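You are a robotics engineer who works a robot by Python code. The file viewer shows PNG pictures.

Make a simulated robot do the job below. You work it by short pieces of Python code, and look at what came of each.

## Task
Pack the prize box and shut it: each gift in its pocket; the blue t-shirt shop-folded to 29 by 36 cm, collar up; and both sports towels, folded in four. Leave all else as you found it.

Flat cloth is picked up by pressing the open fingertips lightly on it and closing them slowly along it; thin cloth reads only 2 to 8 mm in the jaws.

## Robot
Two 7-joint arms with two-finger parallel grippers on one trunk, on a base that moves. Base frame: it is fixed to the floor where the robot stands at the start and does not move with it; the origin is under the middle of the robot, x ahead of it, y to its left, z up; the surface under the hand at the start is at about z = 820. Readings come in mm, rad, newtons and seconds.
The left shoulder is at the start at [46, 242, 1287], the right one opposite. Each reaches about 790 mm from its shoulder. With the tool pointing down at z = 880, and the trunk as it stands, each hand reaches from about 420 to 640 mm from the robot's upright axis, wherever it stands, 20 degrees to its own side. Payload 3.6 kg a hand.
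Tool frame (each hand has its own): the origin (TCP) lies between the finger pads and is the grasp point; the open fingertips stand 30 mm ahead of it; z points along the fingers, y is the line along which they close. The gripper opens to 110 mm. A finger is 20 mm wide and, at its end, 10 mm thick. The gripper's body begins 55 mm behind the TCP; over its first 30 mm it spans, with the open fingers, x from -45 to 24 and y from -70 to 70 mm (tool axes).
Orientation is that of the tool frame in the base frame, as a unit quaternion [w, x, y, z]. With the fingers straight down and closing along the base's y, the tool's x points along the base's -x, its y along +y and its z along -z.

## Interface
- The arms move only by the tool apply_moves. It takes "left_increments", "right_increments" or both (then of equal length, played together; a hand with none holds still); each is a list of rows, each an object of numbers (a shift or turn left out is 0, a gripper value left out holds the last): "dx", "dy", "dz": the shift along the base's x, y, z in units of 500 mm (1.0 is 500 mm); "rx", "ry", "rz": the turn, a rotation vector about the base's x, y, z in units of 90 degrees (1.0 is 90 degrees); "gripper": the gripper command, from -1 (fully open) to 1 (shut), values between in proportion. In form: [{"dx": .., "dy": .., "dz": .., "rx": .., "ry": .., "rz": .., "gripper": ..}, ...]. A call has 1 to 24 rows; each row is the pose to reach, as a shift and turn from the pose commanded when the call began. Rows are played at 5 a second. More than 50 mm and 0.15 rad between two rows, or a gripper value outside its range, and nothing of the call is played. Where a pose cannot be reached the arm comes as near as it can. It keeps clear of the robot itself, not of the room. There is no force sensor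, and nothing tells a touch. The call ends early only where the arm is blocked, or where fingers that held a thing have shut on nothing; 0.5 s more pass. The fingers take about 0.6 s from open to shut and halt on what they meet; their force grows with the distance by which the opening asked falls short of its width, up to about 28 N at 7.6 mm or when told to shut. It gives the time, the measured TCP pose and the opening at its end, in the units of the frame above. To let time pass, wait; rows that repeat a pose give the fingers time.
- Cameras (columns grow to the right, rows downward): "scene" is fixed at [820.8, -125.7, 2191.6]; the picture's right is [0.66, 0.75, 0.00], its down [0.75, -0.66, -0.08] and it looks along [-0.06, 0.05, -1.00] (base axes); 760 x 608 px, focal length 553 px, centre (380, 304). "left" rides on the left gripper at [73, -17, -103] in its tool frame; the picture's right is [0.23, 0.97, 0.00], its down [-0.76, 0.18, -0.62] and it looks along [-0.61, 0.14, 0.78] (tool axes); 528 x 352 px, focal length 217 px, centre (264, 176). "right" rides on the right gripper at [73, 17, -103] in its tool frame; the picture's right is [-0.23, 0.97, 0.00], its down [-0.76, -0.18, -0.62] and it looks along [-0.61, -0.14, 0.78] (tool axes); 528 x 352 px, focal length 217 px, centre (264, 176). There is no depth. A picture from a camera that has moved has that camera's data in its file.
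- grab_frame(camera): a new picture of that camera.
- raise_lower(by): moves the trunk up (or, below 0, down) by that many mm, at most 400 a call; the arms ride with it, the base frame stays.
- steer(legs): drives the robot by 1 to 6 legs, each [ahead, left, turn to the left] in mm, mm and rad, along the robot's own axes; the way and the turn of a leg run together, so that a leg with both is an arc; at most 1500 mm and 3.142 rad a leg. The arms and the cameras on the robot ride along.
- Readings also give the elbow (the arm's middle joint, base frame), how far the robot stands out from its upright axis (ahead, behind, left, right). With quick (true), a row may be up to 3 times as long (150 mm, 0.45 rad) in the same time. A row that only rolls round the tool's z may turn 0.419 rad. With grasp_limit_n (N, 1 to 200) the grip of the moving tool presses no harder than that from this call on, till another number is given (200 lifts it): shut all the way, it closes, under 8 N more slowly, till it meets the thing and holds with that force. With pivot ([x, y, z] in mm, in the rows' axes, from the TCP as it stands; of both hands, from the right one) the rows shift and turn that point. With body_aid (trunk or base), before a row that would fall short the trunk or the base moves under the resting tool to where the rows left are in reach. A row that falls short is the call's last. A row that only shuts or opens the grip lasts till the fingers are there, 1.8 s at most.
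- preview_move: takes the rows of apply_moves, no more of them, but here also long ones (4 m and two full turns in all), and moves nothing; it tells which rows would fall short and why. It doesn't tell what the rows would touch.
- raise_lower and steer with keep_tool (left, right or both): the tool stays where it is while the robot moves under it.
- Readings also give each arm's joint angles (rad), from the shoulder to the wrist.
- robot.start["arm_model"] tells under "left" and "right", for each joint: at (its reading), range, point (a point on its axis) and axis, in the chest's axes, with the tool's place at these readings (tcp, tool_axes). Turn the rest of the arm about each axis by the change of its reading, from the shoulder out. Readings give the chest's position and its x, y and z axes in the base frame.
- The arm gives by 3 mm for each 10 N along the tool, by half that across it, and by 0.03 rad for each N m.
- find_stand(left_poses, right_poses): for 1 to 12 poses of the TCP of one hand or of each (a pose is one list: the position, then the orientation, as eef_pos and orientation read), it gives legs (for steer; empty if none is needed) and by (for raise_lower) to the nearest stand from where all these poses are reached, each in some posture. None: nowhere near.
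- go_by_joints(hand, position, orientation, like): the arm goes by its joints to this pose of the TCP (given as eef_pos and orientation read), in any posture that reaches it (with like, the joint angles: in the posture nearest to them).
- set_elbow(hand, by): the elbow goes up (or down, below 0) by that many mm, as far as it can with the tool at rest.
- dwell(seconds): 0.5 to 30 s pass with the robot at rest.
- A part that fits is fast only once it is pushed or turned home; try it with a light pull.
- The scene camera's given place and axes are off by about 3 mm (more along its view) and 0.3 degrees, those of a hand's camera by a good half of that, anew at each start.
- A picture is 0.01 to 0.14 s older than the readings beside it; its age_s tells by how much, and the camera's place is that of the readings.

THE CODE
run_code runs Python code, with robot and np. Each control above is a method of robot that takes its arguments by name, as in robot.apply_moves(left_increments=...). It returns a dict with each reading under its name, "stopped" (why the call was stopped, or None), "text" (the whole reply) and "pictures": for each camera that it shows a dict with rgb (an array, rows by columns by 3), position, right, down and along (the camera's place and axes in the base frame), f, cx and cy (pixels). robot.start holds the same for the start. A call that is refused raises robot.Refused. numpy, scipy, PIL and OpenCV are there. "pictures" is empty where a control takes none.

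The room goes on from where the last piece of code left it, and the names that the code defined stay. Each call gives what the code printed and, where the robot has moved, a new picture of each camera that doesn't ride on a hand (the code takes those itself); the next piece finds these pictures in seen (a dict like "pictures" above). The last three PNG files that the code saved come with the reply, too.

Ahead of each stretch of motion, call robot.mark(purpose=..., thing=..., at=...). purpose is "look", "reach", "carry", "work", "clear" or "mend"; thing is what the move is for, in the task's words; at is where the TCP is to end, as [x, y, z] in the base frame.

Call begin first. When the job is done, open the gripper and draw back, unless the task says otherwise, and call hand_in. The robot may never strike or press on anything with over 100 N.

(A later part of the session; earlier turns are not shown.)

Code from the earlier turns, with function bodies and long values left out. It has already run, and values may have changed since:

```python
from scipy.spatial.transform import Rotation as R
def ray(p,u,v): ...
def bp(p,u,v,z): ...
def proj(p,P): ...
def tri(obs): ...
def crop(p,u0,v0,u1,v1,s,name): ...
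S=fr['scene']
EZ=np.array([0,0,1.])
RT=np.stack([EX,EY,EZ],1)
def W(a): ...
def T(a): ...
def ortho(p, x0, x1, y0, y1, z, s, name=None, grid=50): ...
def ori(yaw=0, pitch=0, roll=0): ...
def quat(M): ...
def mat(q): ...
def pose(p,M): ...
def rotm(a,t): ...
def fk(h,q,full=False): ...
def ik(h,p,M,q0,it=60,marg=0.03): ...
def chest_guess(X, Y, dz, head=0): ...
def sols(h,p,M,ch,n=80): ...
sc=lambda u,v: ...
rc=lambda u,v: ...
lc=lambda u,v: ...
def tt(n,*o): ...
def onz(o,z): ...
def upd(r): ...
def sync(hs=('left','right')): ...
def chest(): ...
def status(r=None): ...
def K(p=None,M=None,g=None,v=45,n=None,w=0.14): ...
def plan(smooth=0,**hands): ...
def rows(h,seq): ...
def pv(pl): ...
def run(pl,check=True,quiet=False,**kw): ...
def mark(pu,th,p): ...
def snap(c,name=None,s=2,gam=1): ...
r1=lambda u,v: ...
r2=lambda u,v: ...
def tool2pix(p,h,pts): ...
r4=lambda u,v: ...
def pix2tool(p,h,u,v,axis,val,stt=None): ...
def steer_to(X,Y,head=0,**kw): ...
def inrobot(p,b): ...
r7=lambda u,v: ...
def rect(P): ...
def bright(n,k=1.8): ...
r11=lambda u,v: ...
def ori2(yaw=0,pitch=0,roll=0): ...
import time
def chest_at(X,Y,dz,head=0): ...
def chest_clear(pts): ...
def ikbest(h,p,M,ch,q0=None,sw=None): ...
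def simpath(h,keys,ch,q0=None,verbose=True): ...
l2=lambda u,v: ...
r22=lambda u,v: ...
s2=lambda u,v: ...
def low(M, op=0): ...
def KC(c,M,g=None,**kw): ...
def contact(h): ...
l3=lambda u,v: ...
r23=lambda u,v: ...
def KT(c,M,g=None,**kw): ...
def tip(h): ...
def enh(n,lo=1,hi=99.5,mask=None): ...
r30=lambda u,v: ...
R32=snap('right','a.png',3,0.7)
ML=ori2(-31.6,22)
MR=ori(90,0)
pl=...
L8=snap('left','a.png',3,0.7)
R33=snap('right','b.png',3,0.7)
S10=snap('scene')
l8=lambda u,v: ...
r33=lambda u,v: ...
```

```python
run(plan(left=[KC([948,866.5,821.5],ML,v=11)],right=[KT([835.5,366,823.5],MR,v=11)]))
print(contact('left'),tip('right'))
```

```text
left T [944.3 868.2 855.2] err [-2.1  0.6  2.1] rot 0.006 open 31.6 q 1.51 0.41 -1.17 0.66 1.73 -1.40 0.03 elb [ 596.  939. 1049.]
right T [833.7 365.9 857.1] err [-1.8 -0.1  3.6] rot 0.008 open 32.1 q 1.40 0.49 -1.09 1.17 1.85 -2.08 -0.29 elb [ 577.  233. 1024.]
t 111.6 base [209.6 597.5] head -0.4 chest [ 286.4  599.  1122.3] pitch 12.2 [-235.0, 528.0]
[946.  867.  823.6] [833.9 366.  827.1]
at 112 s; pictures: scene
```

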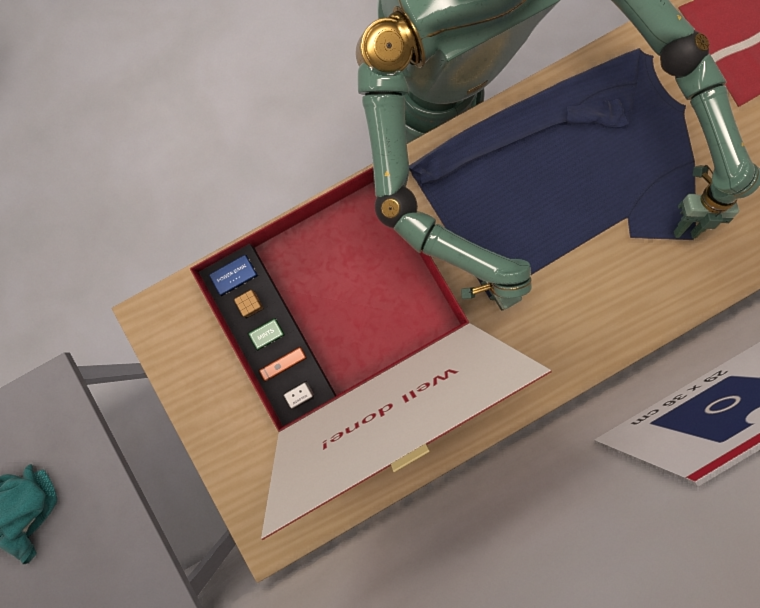

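```python
mark('work','blue t-shirt',[560,870,860])
run(plan(left=[KC([948+4.5,866.5+7.5,821.3],ML,0,n=7),K(n=1)],right=[KT([835.5-12,366,824],MR,0,n=7),K(n=1)]))
print(contact('left'),tip('right'))
L9=snap('left','a.png',3,0.7);R34=snap('right','b.png',3,0.7)
S11=snap('scene');ortho(S11,380,1100,200,1200,826,1.3,'c.png')
```

```text
left T [949.1 874.4 855.3] err [-1.7 -0.6  2.4] rot 0.006 open 4.3 q 1.52 0.38 -1.15 0.57 1.74 -1.40 -0.04 elb [ 600.  930. 1053.]
right T [822.9 365.6 857.3] err [-0.6 -0.4  3.3] rot 0.012 open 4.1 q 1.39 0.53 -1.10 1.25 1.87 -2.09 -0.25 elb [ 571.  222. 1021.]
t 113.4 base [209.6 597.5] head -0.4 chest [ 286.5  599.  1122.1] pitch 12.2 [-235.0, 528.0]
[950.9 873.2 823.7] [823.3 365.7 827.3]
at 114 s; pictures: scene, a.png, b.png, c.png
```

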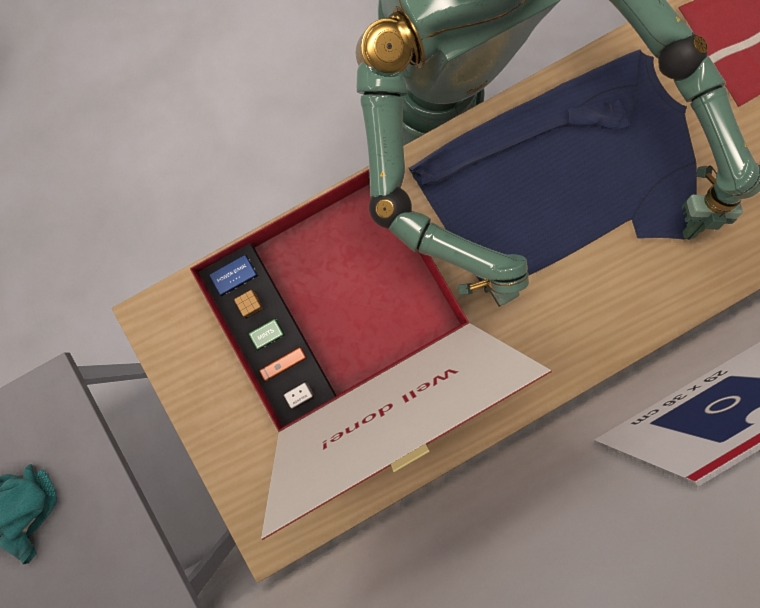

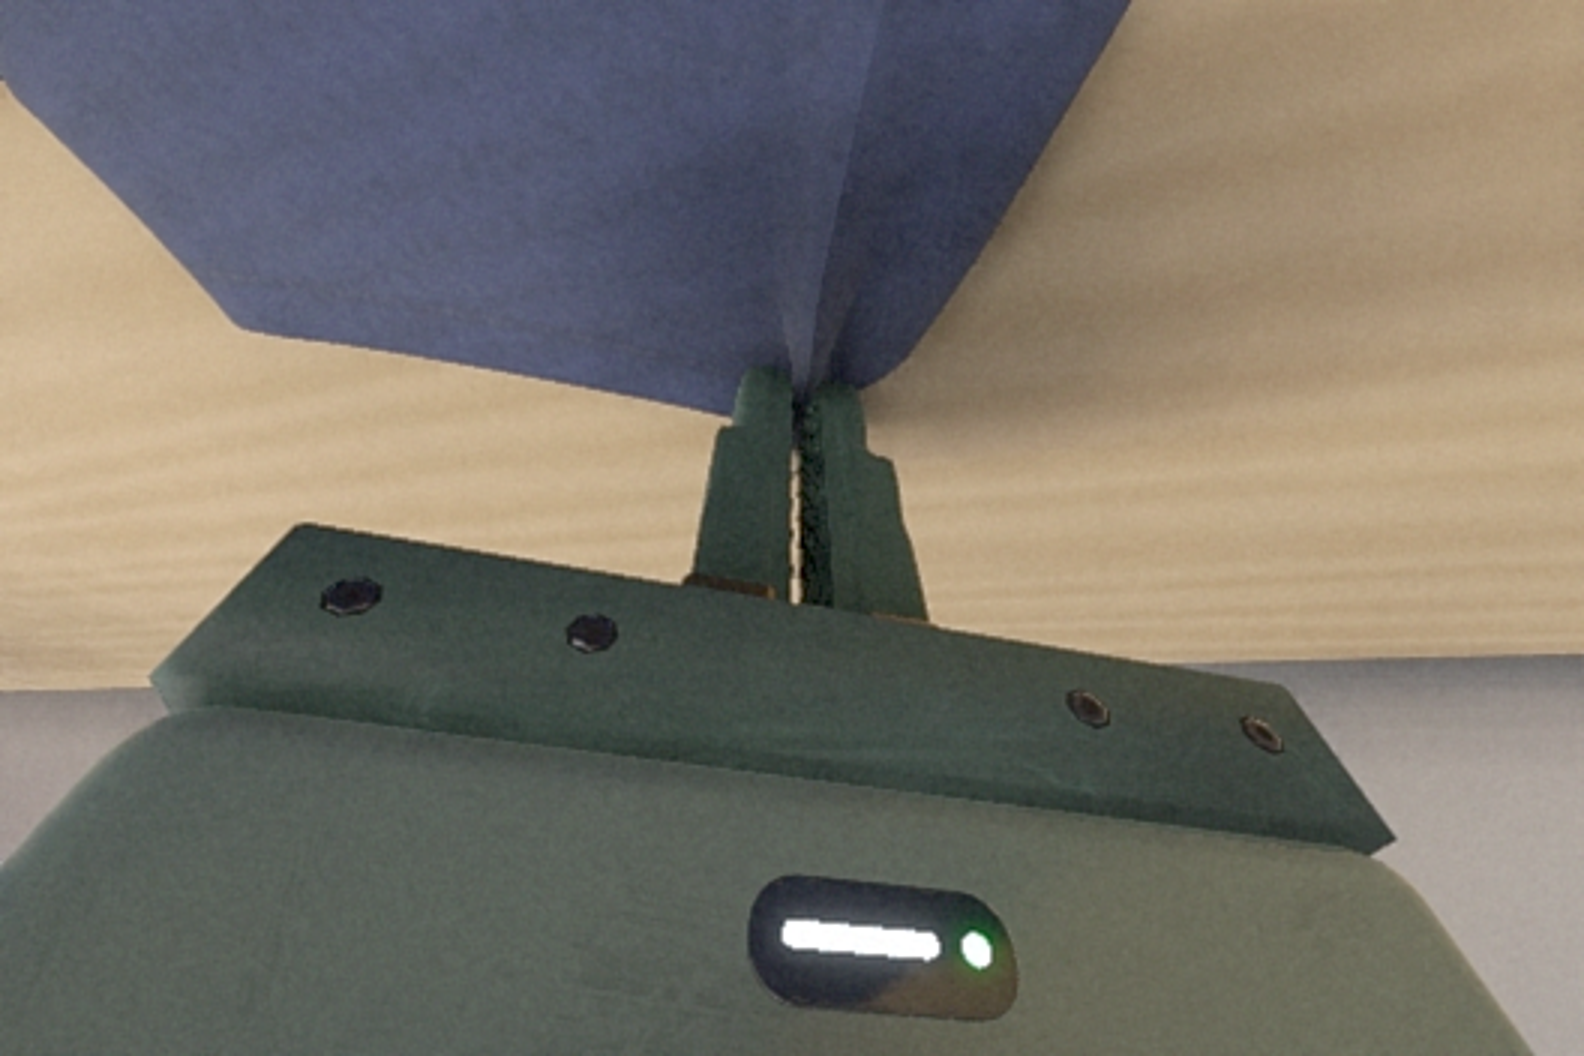

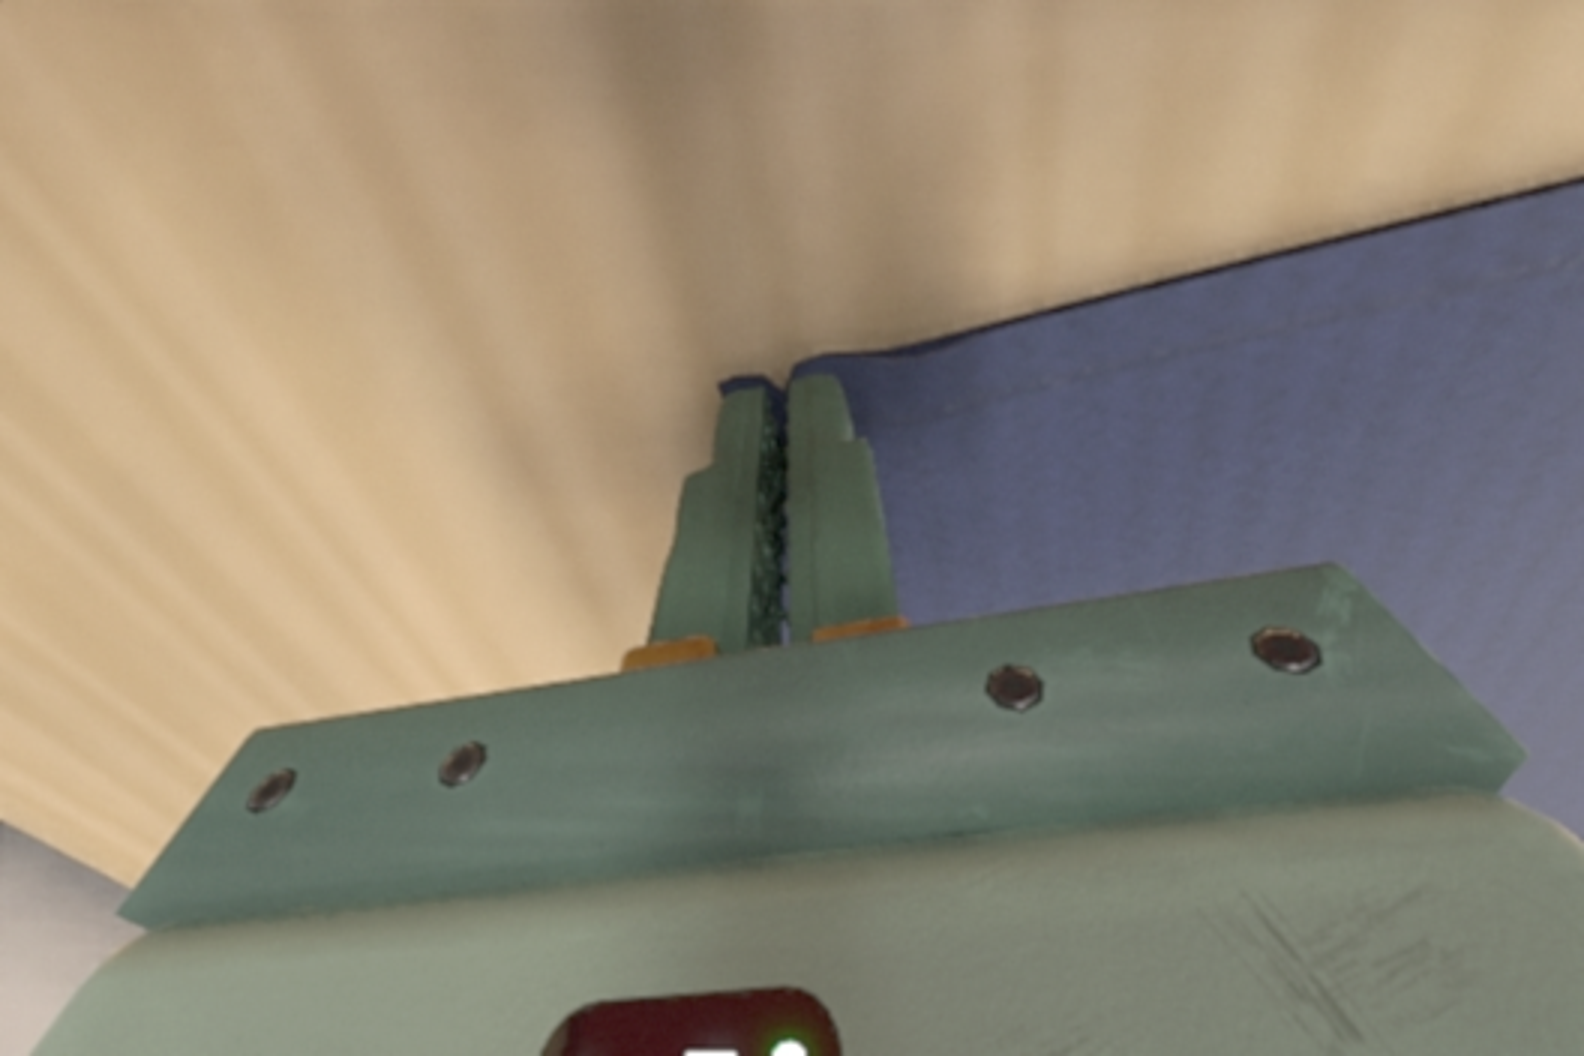

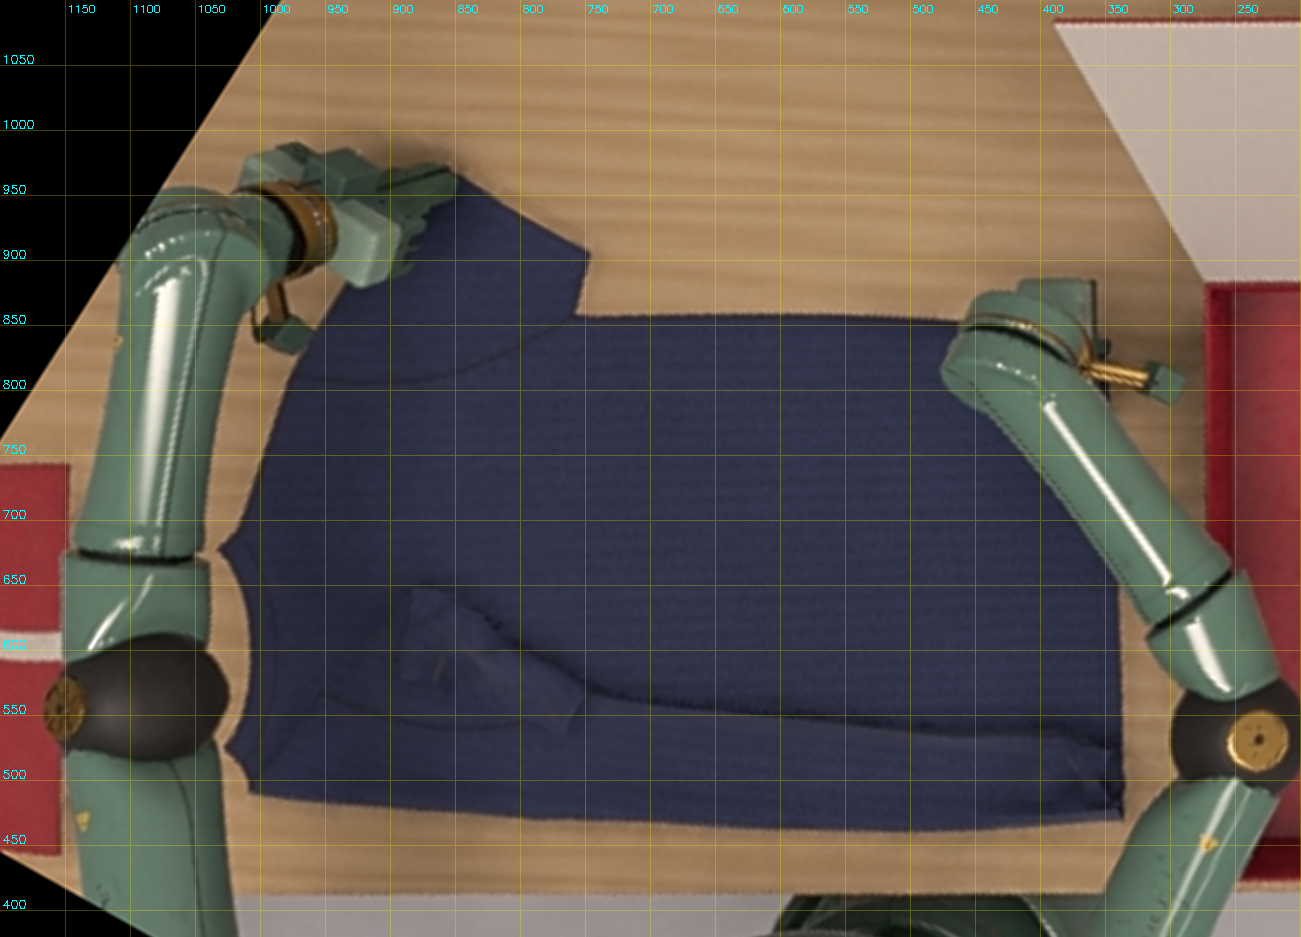

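```python
def pitchY(M,a): return RT@R.from_euler('y',-a,degrees=True).as_matrix()@RT.T@M
def rollX(M,a): return RT@R.from_euler('x',a,degrees=True).as_matrix()@RT.T@M
tl=tip('left');tr=tip('right');print(tl,tr)
kl=[];kr=[];N=9
for i in range(1,N+1):
    s=i/N;a=s*np.pi/2
    rl=(tl[0]-756)-14*np.sin(a)**.5;rr=(tr[0]-757)-4*s
    kl.append(KT([756+rl*np.cos(a),tl[1],827+rl*np.sin(a)],pitchY(ML,10*s)))
    kr.append(KT([757+rr*np.cos(a),tr[1],828+rr*np.sin(a)],ori(90,18*s)))
run(plan(left=kl,right=kr))
S12=snap('scene');ortho(S12,380,1100,200,1200,826,1.3,'c.png')
L10=snap('left','a.png',2,0.7);R35=snap('right','b.png',2,0.7)
```

```text
[958.7 868.4 827.5] [823.3 365.7 827.3]
left T [ 740.6  873.7 1041.7] err [-1.2 -0.5  0.2] rot 0.004 open 4.3 q 1.70 1.15 -1.18 2.06 1.93 -1.68 0.85 elb [ 462. 1114. 1117.]
right T [746.8 365.3 919.5] err [-1.  -0.4  0.7] rot 0.008 open 4.1 q 1.33 0.83 -1.05 1.97 1.76 -2.04 0.09 elb [ 515.  142. 1030.]
t 115.9 base [209.6 597.5] head -0.4 chest [ 287.3  598.9 1122. ] pitch 12.3 [-235.0, 528.0]
at 117 s; pictures: scene, c.png, a.png, b.png
```

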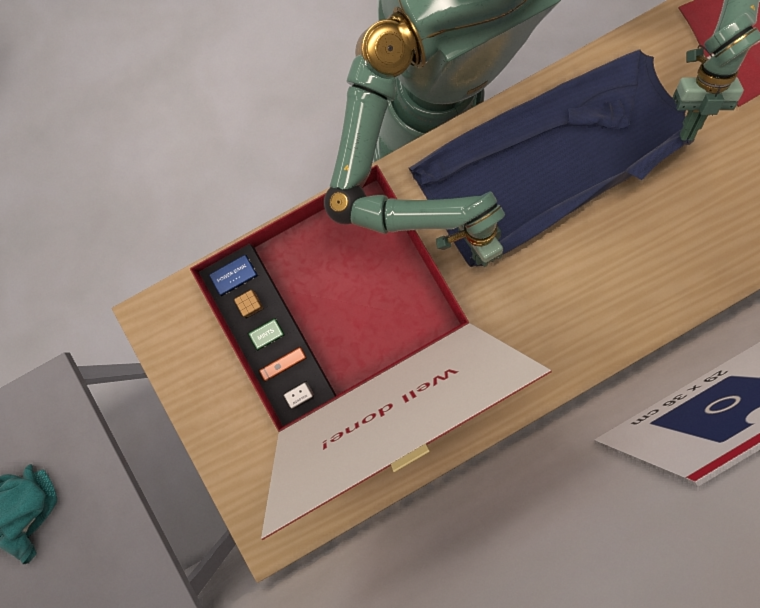

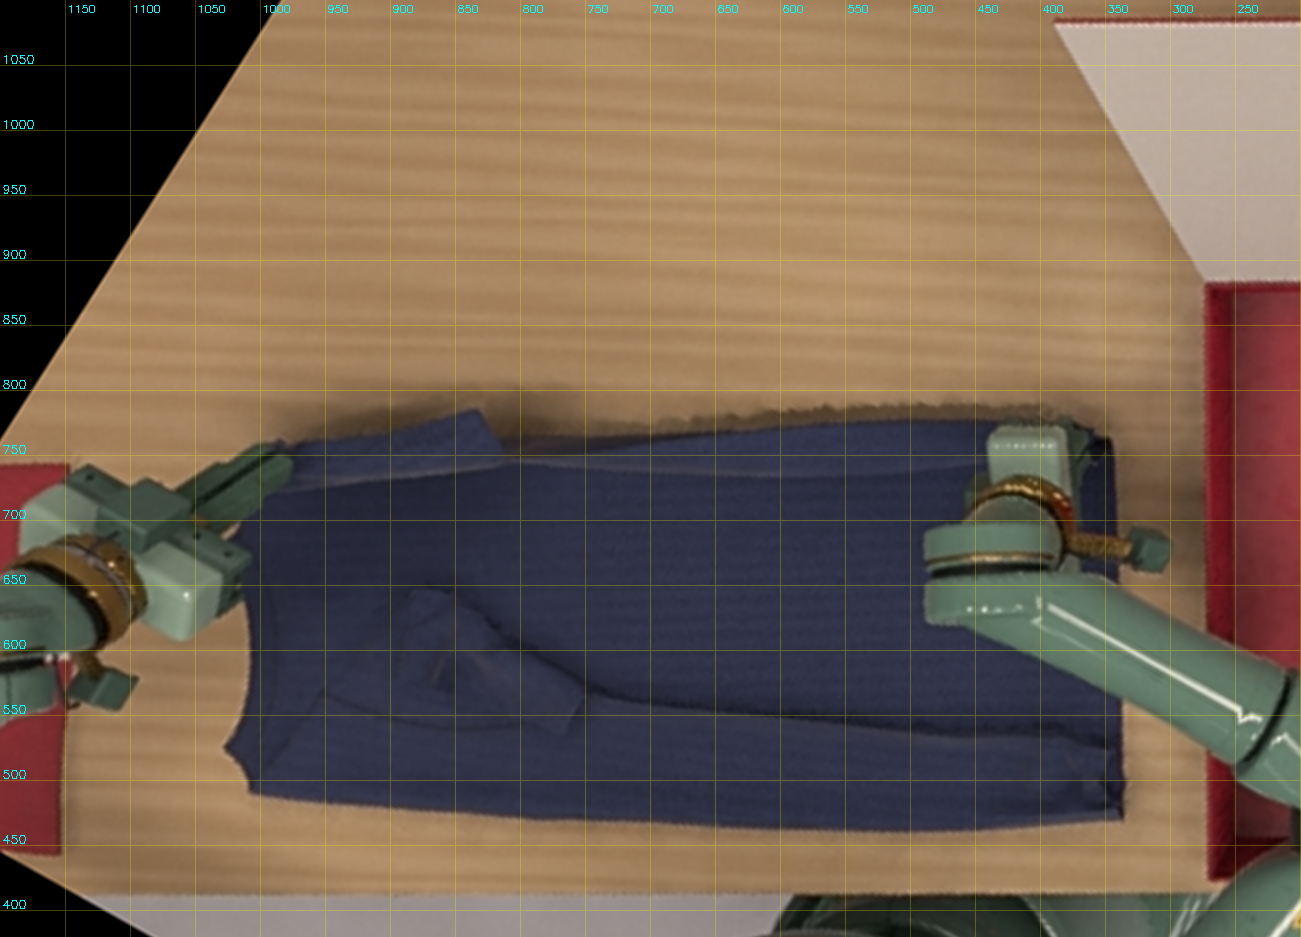

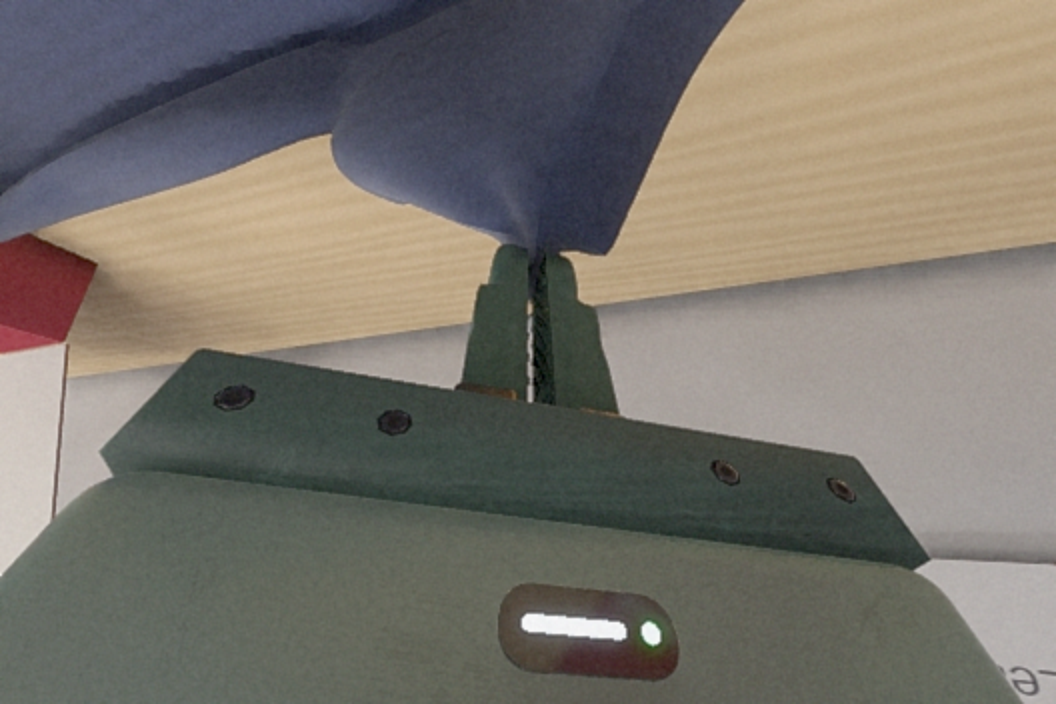

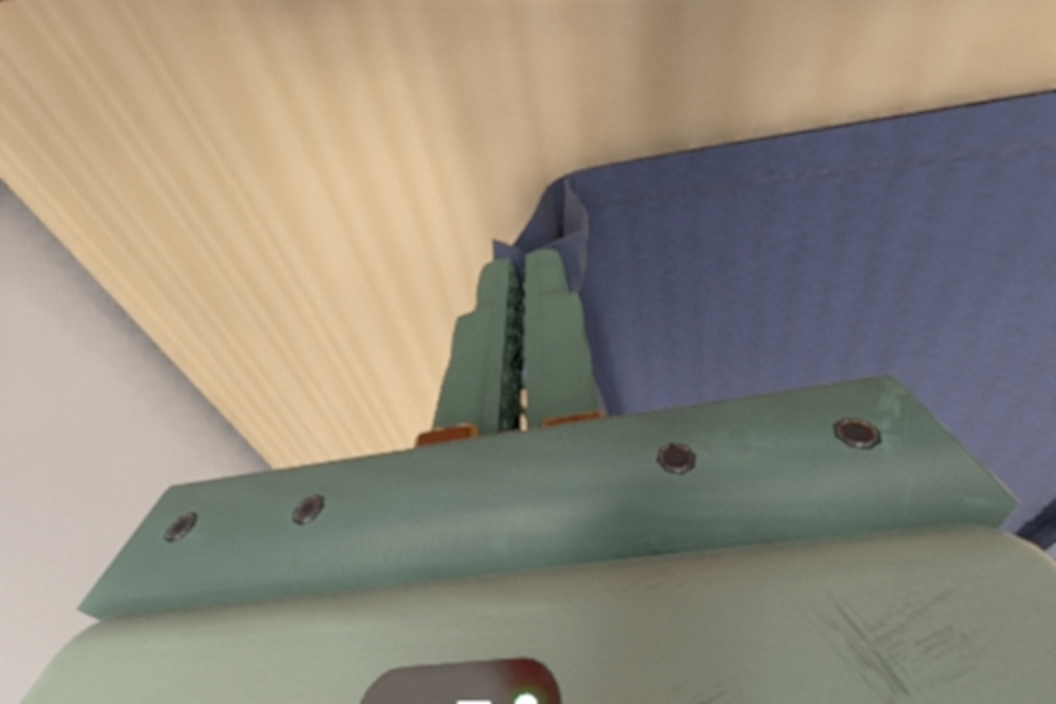

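```python
r=steer_to(105,620,keep_tool='both')
tl=tip('left');tr=tip('right');print(tl,tr)
kl=[];kr=[];N=9
for i in range(1,N+1):
    s=i/N;a=s*np.pi/2
    kl.append(KT([756-160*np.sin(a),868+2*s,850+163*max(np.cos(a),0)**1.1],pitchY(ML,10+15*s)))
    kr.append(KT([757-56*np.sin(a),365-4*s,843+47*np.cos(a)],ori(90,18+22*s)))
run(plan(left=kl,right=kr))
S13=snap('scene');ortho(S13,380,900,200,1200,828,1.5,'c.png')
L11=snap('left','a.png',2,0.7);R36=snap('right','b.png',2,0.7)
```

```text
left T [ 741.6  873.1 1042.7] err [0. 0. 0.] rot 0.000 open 4.3 q 1.71 0.83 -1.18 1.60 1.85 -1.68 0.68 elb [ 432. 1076. 1112.]
right T [747.2 364.  919.4] err [0. 0. 0.] rot 0.000 open 3.5 q 1.38 0.65 -0.98 1.47 1.65 -1.95 -0.29 elb [ 452.  211. 1030.]
t 122.4 base [103.1 622.4] head 0.1 chest [ 183.3  621.7 1121.9] pitch 12.2 [-235.0, 528.0]
[ 755.9  867.3 1017. ] [756.6 364.  890.9]
left T [575.9 875.7 871.1] err [ 0.3 -0.2 -0.1] rot 0.002 open 4.3 q 1.10 1.29 -1.29 2.40 0.79 -1.15 1.08 elb [ 295. 1155. 1052.]
right T [682.2 360.9 866.2] err [ 0.5 -0.1  0.2] rot 0.004 open 3.2 q 1.01 0.91 -0.96 2.00 1.03 -1.54 -0.16 elb [366. 149. 983.]
t 124.8 base [103.2 622.5] head 0.1 chest [ 183.5  621.6 1121.9] pitch 12.3 [-235.0, 528.0]
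at 125 s; pictures: scene, c.png, a.png, b.png
```

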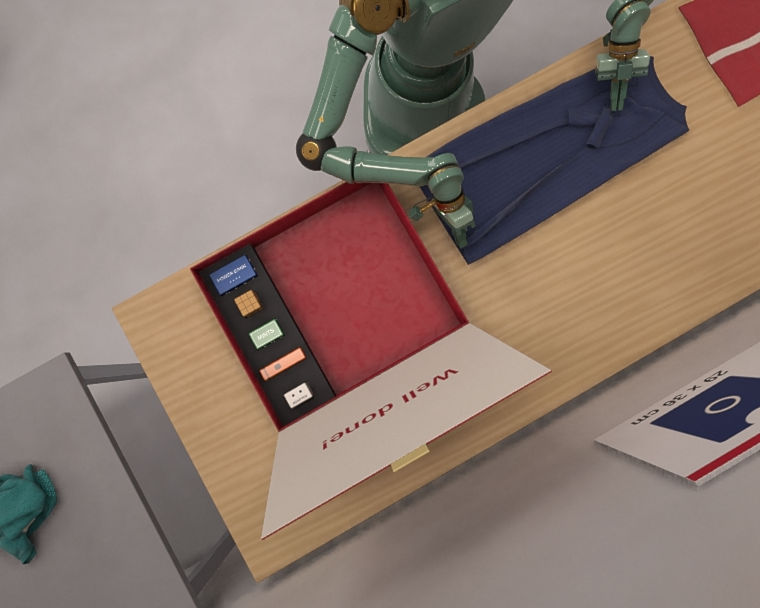

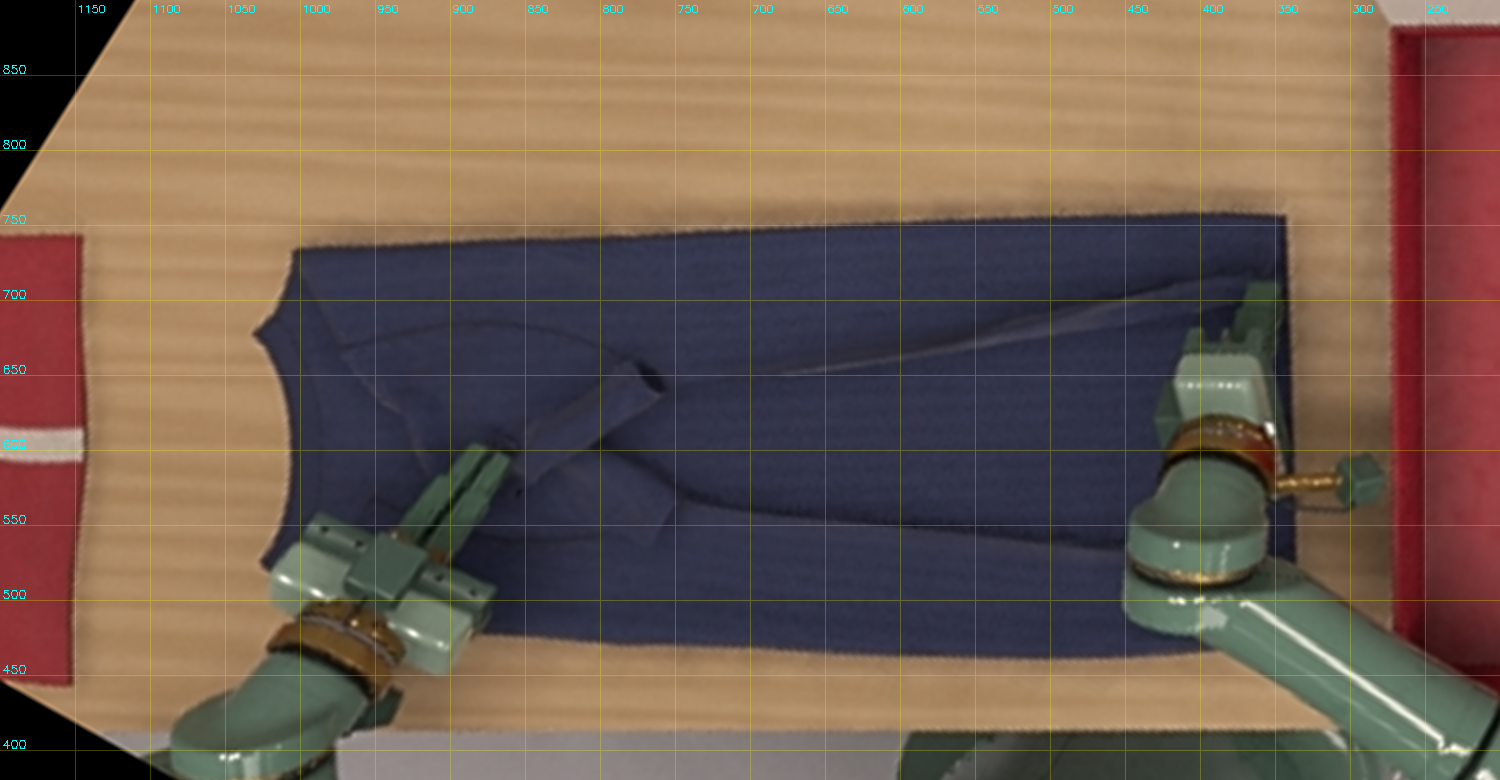

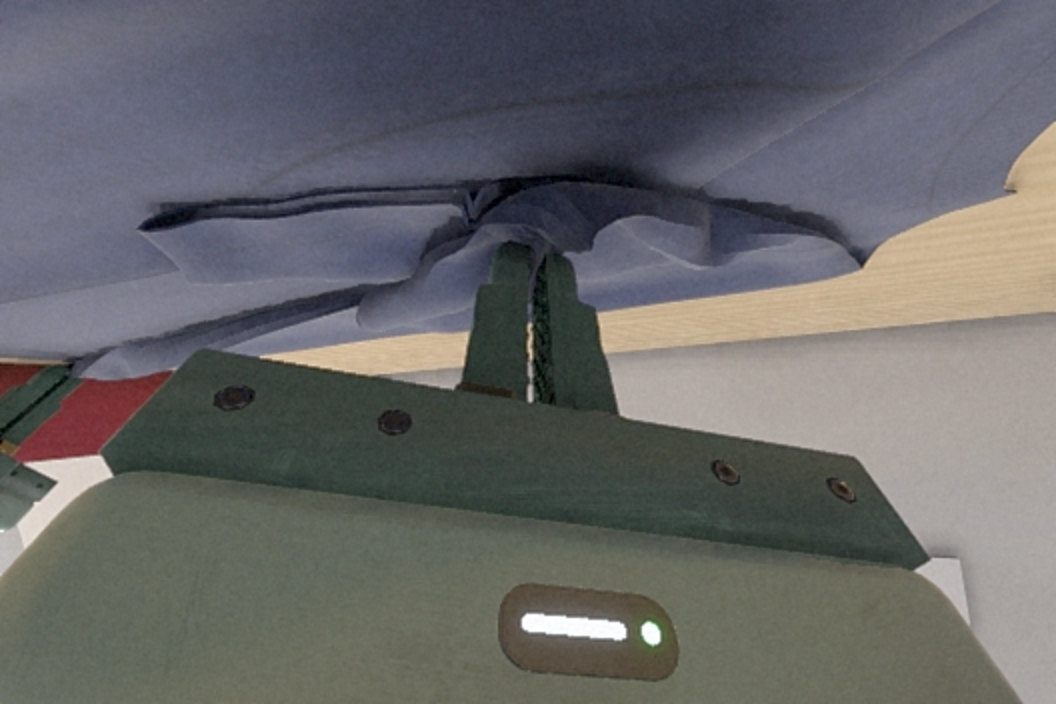

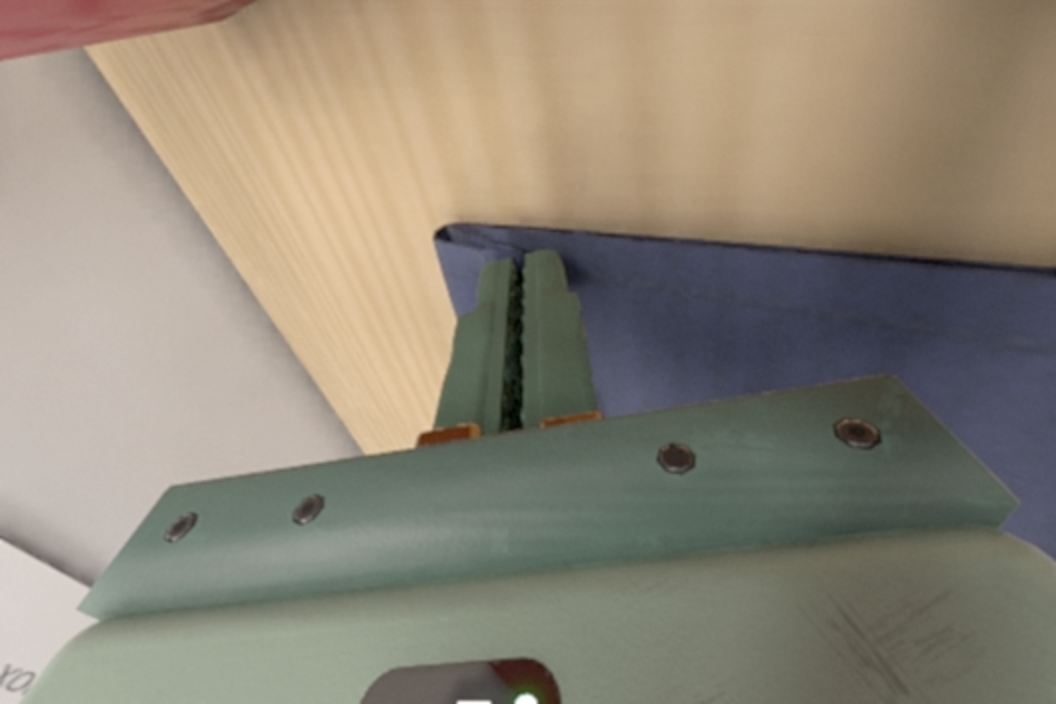

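```python
mark('clear','blue t-shirt',[600,880,960])
pl=plan(left=[KT([596,870,850],pitchY(ML,25),34,n=3),KT([574,876,862],pitchY(ML,14),n=3),KT([580,885,930],ori2(-15,10))],
        right=[KT([703,361,847],ori(90,40),26,n=3),KT([655,361,849],ori(90,32),n=3),KT([610,385,930],ori(65,5),32)])
run(pl)
S14=snap('scene');ortho(S14,380,900,200,1200,828,1.5,'c.png')
L12=snap('left','a.png',2,0.7);R37=snap('right','b.png',2,0.7)
```

```text
left T [575.3 886.9 959.7] err [0.3 0.5 0.2] rot 0.006 open 34.0 q 1.67 1.08 -1.33 2.13 2.11 -1.94 1.39 elb [ 372. 1126. 1105.]
right T [607.6 385.2 959. ] err [ 0.2  0.2 -0.9] rot 0.002 open 31.6 q 1.55 0.86 -1.17 1.93 2.23 -2.24 0.68 elb [ 423.  160. 1077.]
t 128.8 base [103.2 622.5] head 0.1 chest [ 183.7  621.6 1121.6] pitch 12.3 [-235.0, 528.0]
at 129 s; pictures: scene, c.png, a.png, b.png
```

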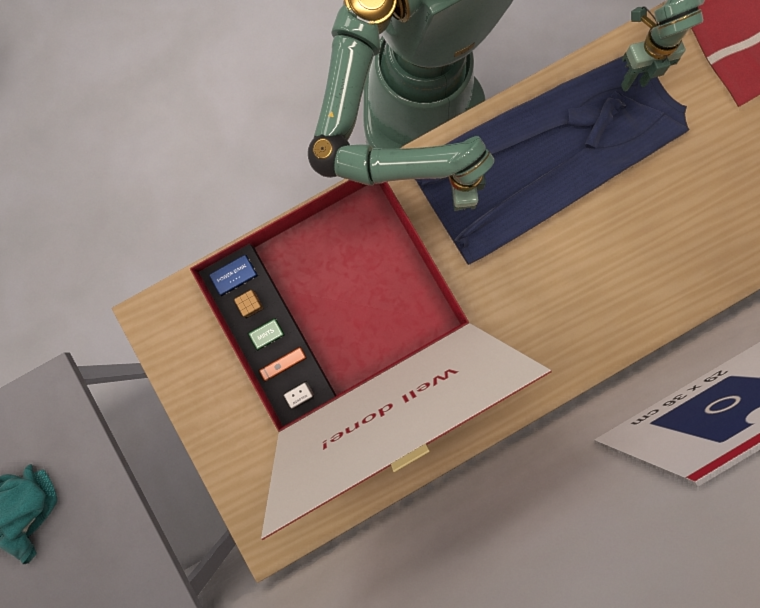

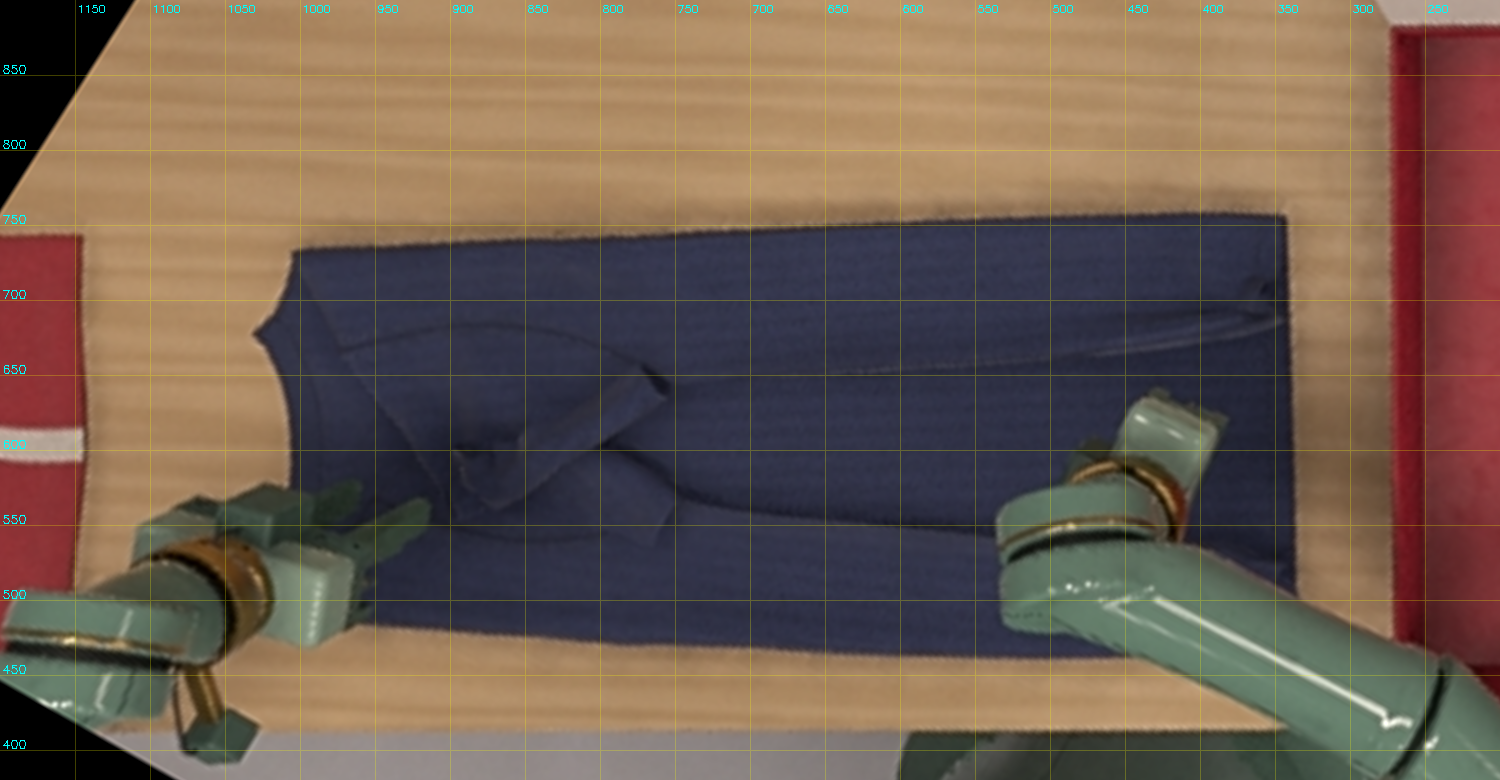

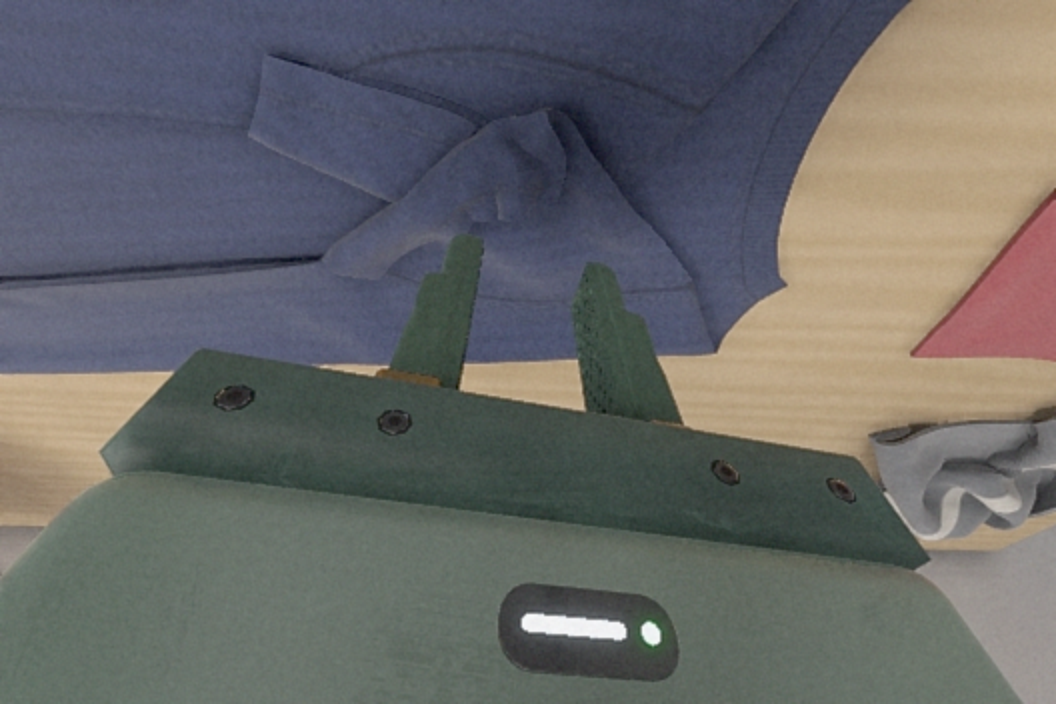

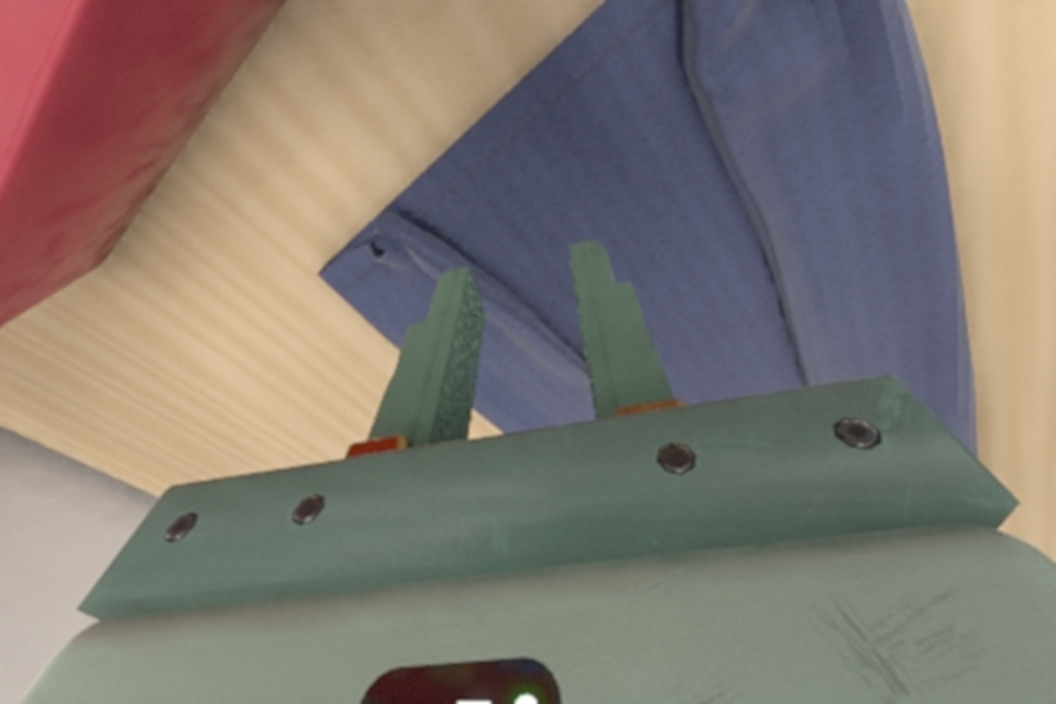

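```python
def seg_d(a0,a1,b0,b1,n=6):
    s=np.linspace(0,1,n)[:,None];A=a0+(a1-a0)*s;B=b0+(b1-b0)*s
    return np.linalg.norm(A[:,None]-B[None],axis=2).min()
PH=np.radians(np.arange(-30,100,10))
def cc(P):
    D=P-np.array([0,0,-70.]);n=np.linalg.norm(D/np.array([172,190,300.]),axis=-1)
    return (n-1)*np.linalg.norm(D,axis=-1)/n
def screen(h,tp,M,ch,zmin=985):
    # returns margin (mm-ish), elbow, wrist in base frame
    c,Cm=ch;sg=1 if h=='left' else -1
    p=W(tp)-M@np.array([0,0,30.]);w=p-190*M[:,2]
    sh=c+Cm@np.array([19.5,242*sg,0]);d=w-sh;L=np.linalg.norm(d)
    m=min(L-245,588-L)
    if m<-30:return m,None,w
    Lc=np.clip(L,245,590);u=d/L
    a=(Lc**2+313**2-289**2)/(2*Lc);r=np.sqrt(max(313**2-a*a,1))
    o=np.cross(EZ,u)*sg;o/=np.linalg.norm(o);up=np.cross(u,o)*sg
    E=sh+a*u+r*(np.cos(PH)[:,None]*o+np.sin(PH)[:,None]*up)
    f=(w-E);f/=np.linalg.norm(f,axis=1)[:,None]
    bend=np.degrees(np.arccos(f@M[:,2]))
    s=np.linspace(0.35,1,4)[:,None,None];s2=np.linspace(0,1,5)[:,None,None]
    P=np.concatenate([sh+(E-sh)*s,E+(w-E)*s2]);cl=cc((P-c)@Cm).min(0)-45
    hp=p+np.array([[90,0,-103],[0,70,-60],[0,-70,-60],[0,0,30],[-45,0,-70]])@M.T
    ch_=cc((hp-c)@Cm).min()-10
    mm=np.minimum(np.minimum((110-bend)*3,cl),E[:,2]-zmin+20)
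    mm=mm-0.15*np.abs(np.degrees(PH)-20).clip(30,None)+4.5
    k=mm.argmax()
    return min(m,mm[k],ch_),E[k],w
def stand_score(keys,X,Y,dz,hd):
    ch=chest_at(X,Y,dz,hd);best=1e9
    for k in keys:
        res={h:screen(h,k[h][0],k[h][1],ch) for h in k}
        best=min(best,*[r[0] for r in res.values()])
        if best<-30:return best
        if len(res)==2:
            l,r=res['left'],res['right']
            best=min(best,seg_d(l[1],l[2],r[1],r[2])-110)
    return best
def xmax(dz,hd): # nearest allowed axis position
    return 402-35-np.interp(-dz,[-100,0,100,170,300,400],[110,120,150,160,230,270])-abs(hd)*0.4
def search(keys,Ys,Xs=range(0,240,30),dzs=(-167,-80,0),hds=(0,-15,-30,-45,-60),top=6):
    out=[]
    for dz in dzs:
        for hd in hds:
            for X in Xs:
                if X>xmax(dz,hd):continue
                for Y in Ys: out.append((round(stand_score(keys,X,Y,dz,hd)),X,Y,dz,hd))
    out.sort(reverse=True);return out[:top]
def hk(Y,z,pl_=15,pr=0,ro=0): return dict(left=([718,Y,z],rollX(ori(0,pl_),ro)),right=([507,Y,z],rollX(ori(0,pr),ro)))
t0=time.time()
for Ya in (690,780,860,990):
    keys=[hk(985,826),hk(Ya,1130),hk(Ya-160,990,ro=10),hk(Ya-300,845,ro=25)]
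    print(Ya,'all',search(keys,range(500,1200,40),top=3))
    print(Ya,'2nd',search(keys[1:],range(300,1100,40),top=4))
    print(Ya,'1st',search(keys[:2],range(500,1200,40),top=3))
print(time.time()-t0)
```

```text
690 all [(-30, 180, 1060, -167, -60), (-30, 180, 900, 0, -60), (-30, 180, 820, -80, -15)]
690 2nd [(-5, 180, 580, -167, -15), (-8, 180, 660, -167, -30), (-9, 210, 620, -80, -30), (-12, 180, 740, -167, -45)]
690 1st [(6, 210, 940, -80, -15), (6, 180, 820, -167, 0), (5, 180, 900, -167, -15)]
780 all [(-30, 180, 1060, -167, -60), (-30, 180, 900, 0, -60), (-30, 180, 820, -80, -15)]
780 2nd [(-7, 180, 740, -167, -30), (-7, 180, 660, -167, -15), (-9, 180, 820, -167, -45), (-13, 210, 700, -80, -30)]
780 1st [(30, 210, 1060, -80, -30), (29, 210, 980, -80, -15), (27, 180, 980, -80, -15)]
860 all [(-30, 180, 1060, -167, -60), (-30, 180, 900, 0, -60), (-30, 180, 820, -80, -15)]
860 2nd [(-7, 180, 820, -167, -30), (-7, 180, 740, -167, -15), (-9, 180, 900, -167, -45), (-13, 210, 780, -80, -30)]
860 1st [(42, 210, 1140, -80, -30), (41, 210, 1100, -80, -30), (41, 180, 1020, -80, -15)]
990 all [(-11, 180, 940, -167, -30), (-11, 180, 860, -167, -15), (-12, 210, 860, -80, -15)]
990 2nd [(-10, 210, 860, -80, -15), (-10, 180, 940, -167, -30), (-11, 180, 860, -167, -15), (-12, 180, 1020, -167, -45)]
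990 1st [(44, 210, 1180, 0, -30), (44, 210, 1180, -80, -30), (44, 210, 1140, 0, -30)]
14.345174074172974
at 129 s; pictures: none, as the robot has not moved
```

```python
def best_screen(h,tp,Ms,ch):
    rs=[(screen(h,tp,M,ch),i) for i,M in enumerate(Ms)];return max(rs,key=lambda x:x[0][0])
def stand_score2(keys,X,Y,dz,hd,det=False):
    ch=chest_at(X,Y,dz,hd);best=1e9;dd=[]
    for k in keys:
        res={h:best_screen(h,k[h][0],k[h][1],ch) for h in k}
        best=min(best,*[r[0][0] for r in res.values()])
        if best<-30:return best
        if len(res)==2:
            l,r=res['left'][0],res['right'][0]
            sep=seg_d(l[1],l[2],r[1],r[2])-110;best=min(best,sep)
        dd.append({h:(round(res[h][0][0]),res[h][1]) for h in res}|{'sep':round(sep) if len(res)==2 else 0})
    return (best,dd) if det else best
def search2(keys,Ys,Xs=range(120,240,30),dzs=(-167,-80),hds=(0,-15,-30,-45),top=6):
    out=[]
    for dz in dzs:
        for hd in hds:
            for X in Xs:
                if X>xmax(dz,hd):continue
                for Y in Ys: out.append((round(stand_score2(keys,X,Y,dz,hd)),X,Y,dz,hd))
    out.sort(reverse=True);return out[:top]
def hk2(Y,z,pls,prs,rl,rr): return dict(left=([718,Y,z],[rollX(ori(0,p),r) for p in pls for r in rl]),right=([507,Y,z],[rollX(ori(0,p),r) for p in prs for r in rr]))
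for Ya in (690,850,985):
    keys=[hk2(985,826,[0,15],[0,-15],[0],[0]),hk2(Ya,1130,[15,0],[0,-15],[0,25],[20,40]),hk2(Ya-150,990,[15,25],[0,-15],[0,20],[15,35]),hk2(Ya-295,845,[15,25],[0,-15],[20],[30])]
    for nm,ks,Ys in(('all',keys,range(700,1100,40)),('2nd',keys[1:],range(Ya-250,Ya+150,40))):
        o=search2(ks,Ys,top=4);print(Ya,nm,o)
        if o[0][0]>-20:print(stand_score2(ks,*o[0][1:],det=True))
```

```text
690 all [(-30, 180, 820, -80, -15), (-30, 120, 1020, -80, -45), (-31, 210, 740, -80, 0), (-31, 150, 860, -80, 0)]
690 2nd [(20, 180, 680, -167, -45), (16, 180, 600, -167, -30), (15, 210, 640, -80, -30), (15, 210, 600, -80, -30)]
(np.float64(20.4959833271015), [{'left': (93, 0), 'right': (20, 1), 'sep': 104}, {'left': (103, 0), 'right': (54, 1), 'sep': 92}, {'left': (62, 0), 'right': (70, 0), 'sep': 49}])
850 all [(-30, 180, 820, -80, -15), (-30, 120, 1020, -80, -45), (-31, 210, 740, -80, 0), (-31, 150, 1020, -80, 0)]
850 2nd [(20, 180, 840, -167, -45), (16, 180, 760, -167, -30), (15, 210, 800, -80, -30), (15, 210, 760, -80, -30)]
(np.float64(20.495983327101413), [{'left': (93, 0), 'right': (20, 1), 'sep': 104}, {'left': (103, 0), 'right': (54, 1), 'sep': 92}, {'left': (62, 0), 'right': (70, 0), 'sep': 49}])
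985 all [(3, 180, 980, -167, -30), (0, 180, 1060, -167, -45), (-4, 150, 980, -167, -30), (-9, 150, 1060, -167, -45)]
(np.float64(3.4024308381052677), [{'left': (112, 0), 'right': (3, 0), 'sep': 100}, {'left': (88, 0), 'right': (42, 3), 'sep': 65}, {'left': (84, 0), 'right': (76, 1), 'sep': 92}, {'left': (9, 1), 'right': (99, 0), 'sep': 15}])
985 2nd [(20, 180, 975, -167, -45), (16, 180, 895, -167, -30), (15, 210, 935, -80, -30), (15, 210, 895, -80, -30)]
(np.float64(20.4959833271015), [{'left': (93, 0), 'right': (20, 1), 'sep': 104}, {'left': (103, 0), 'right': (54, 1), 'sep': 92}, {'left': (62, 0), 'right': (70, 0), 'sep': 49}])
at 129 s; pictures: none, as the robot has not moved
```

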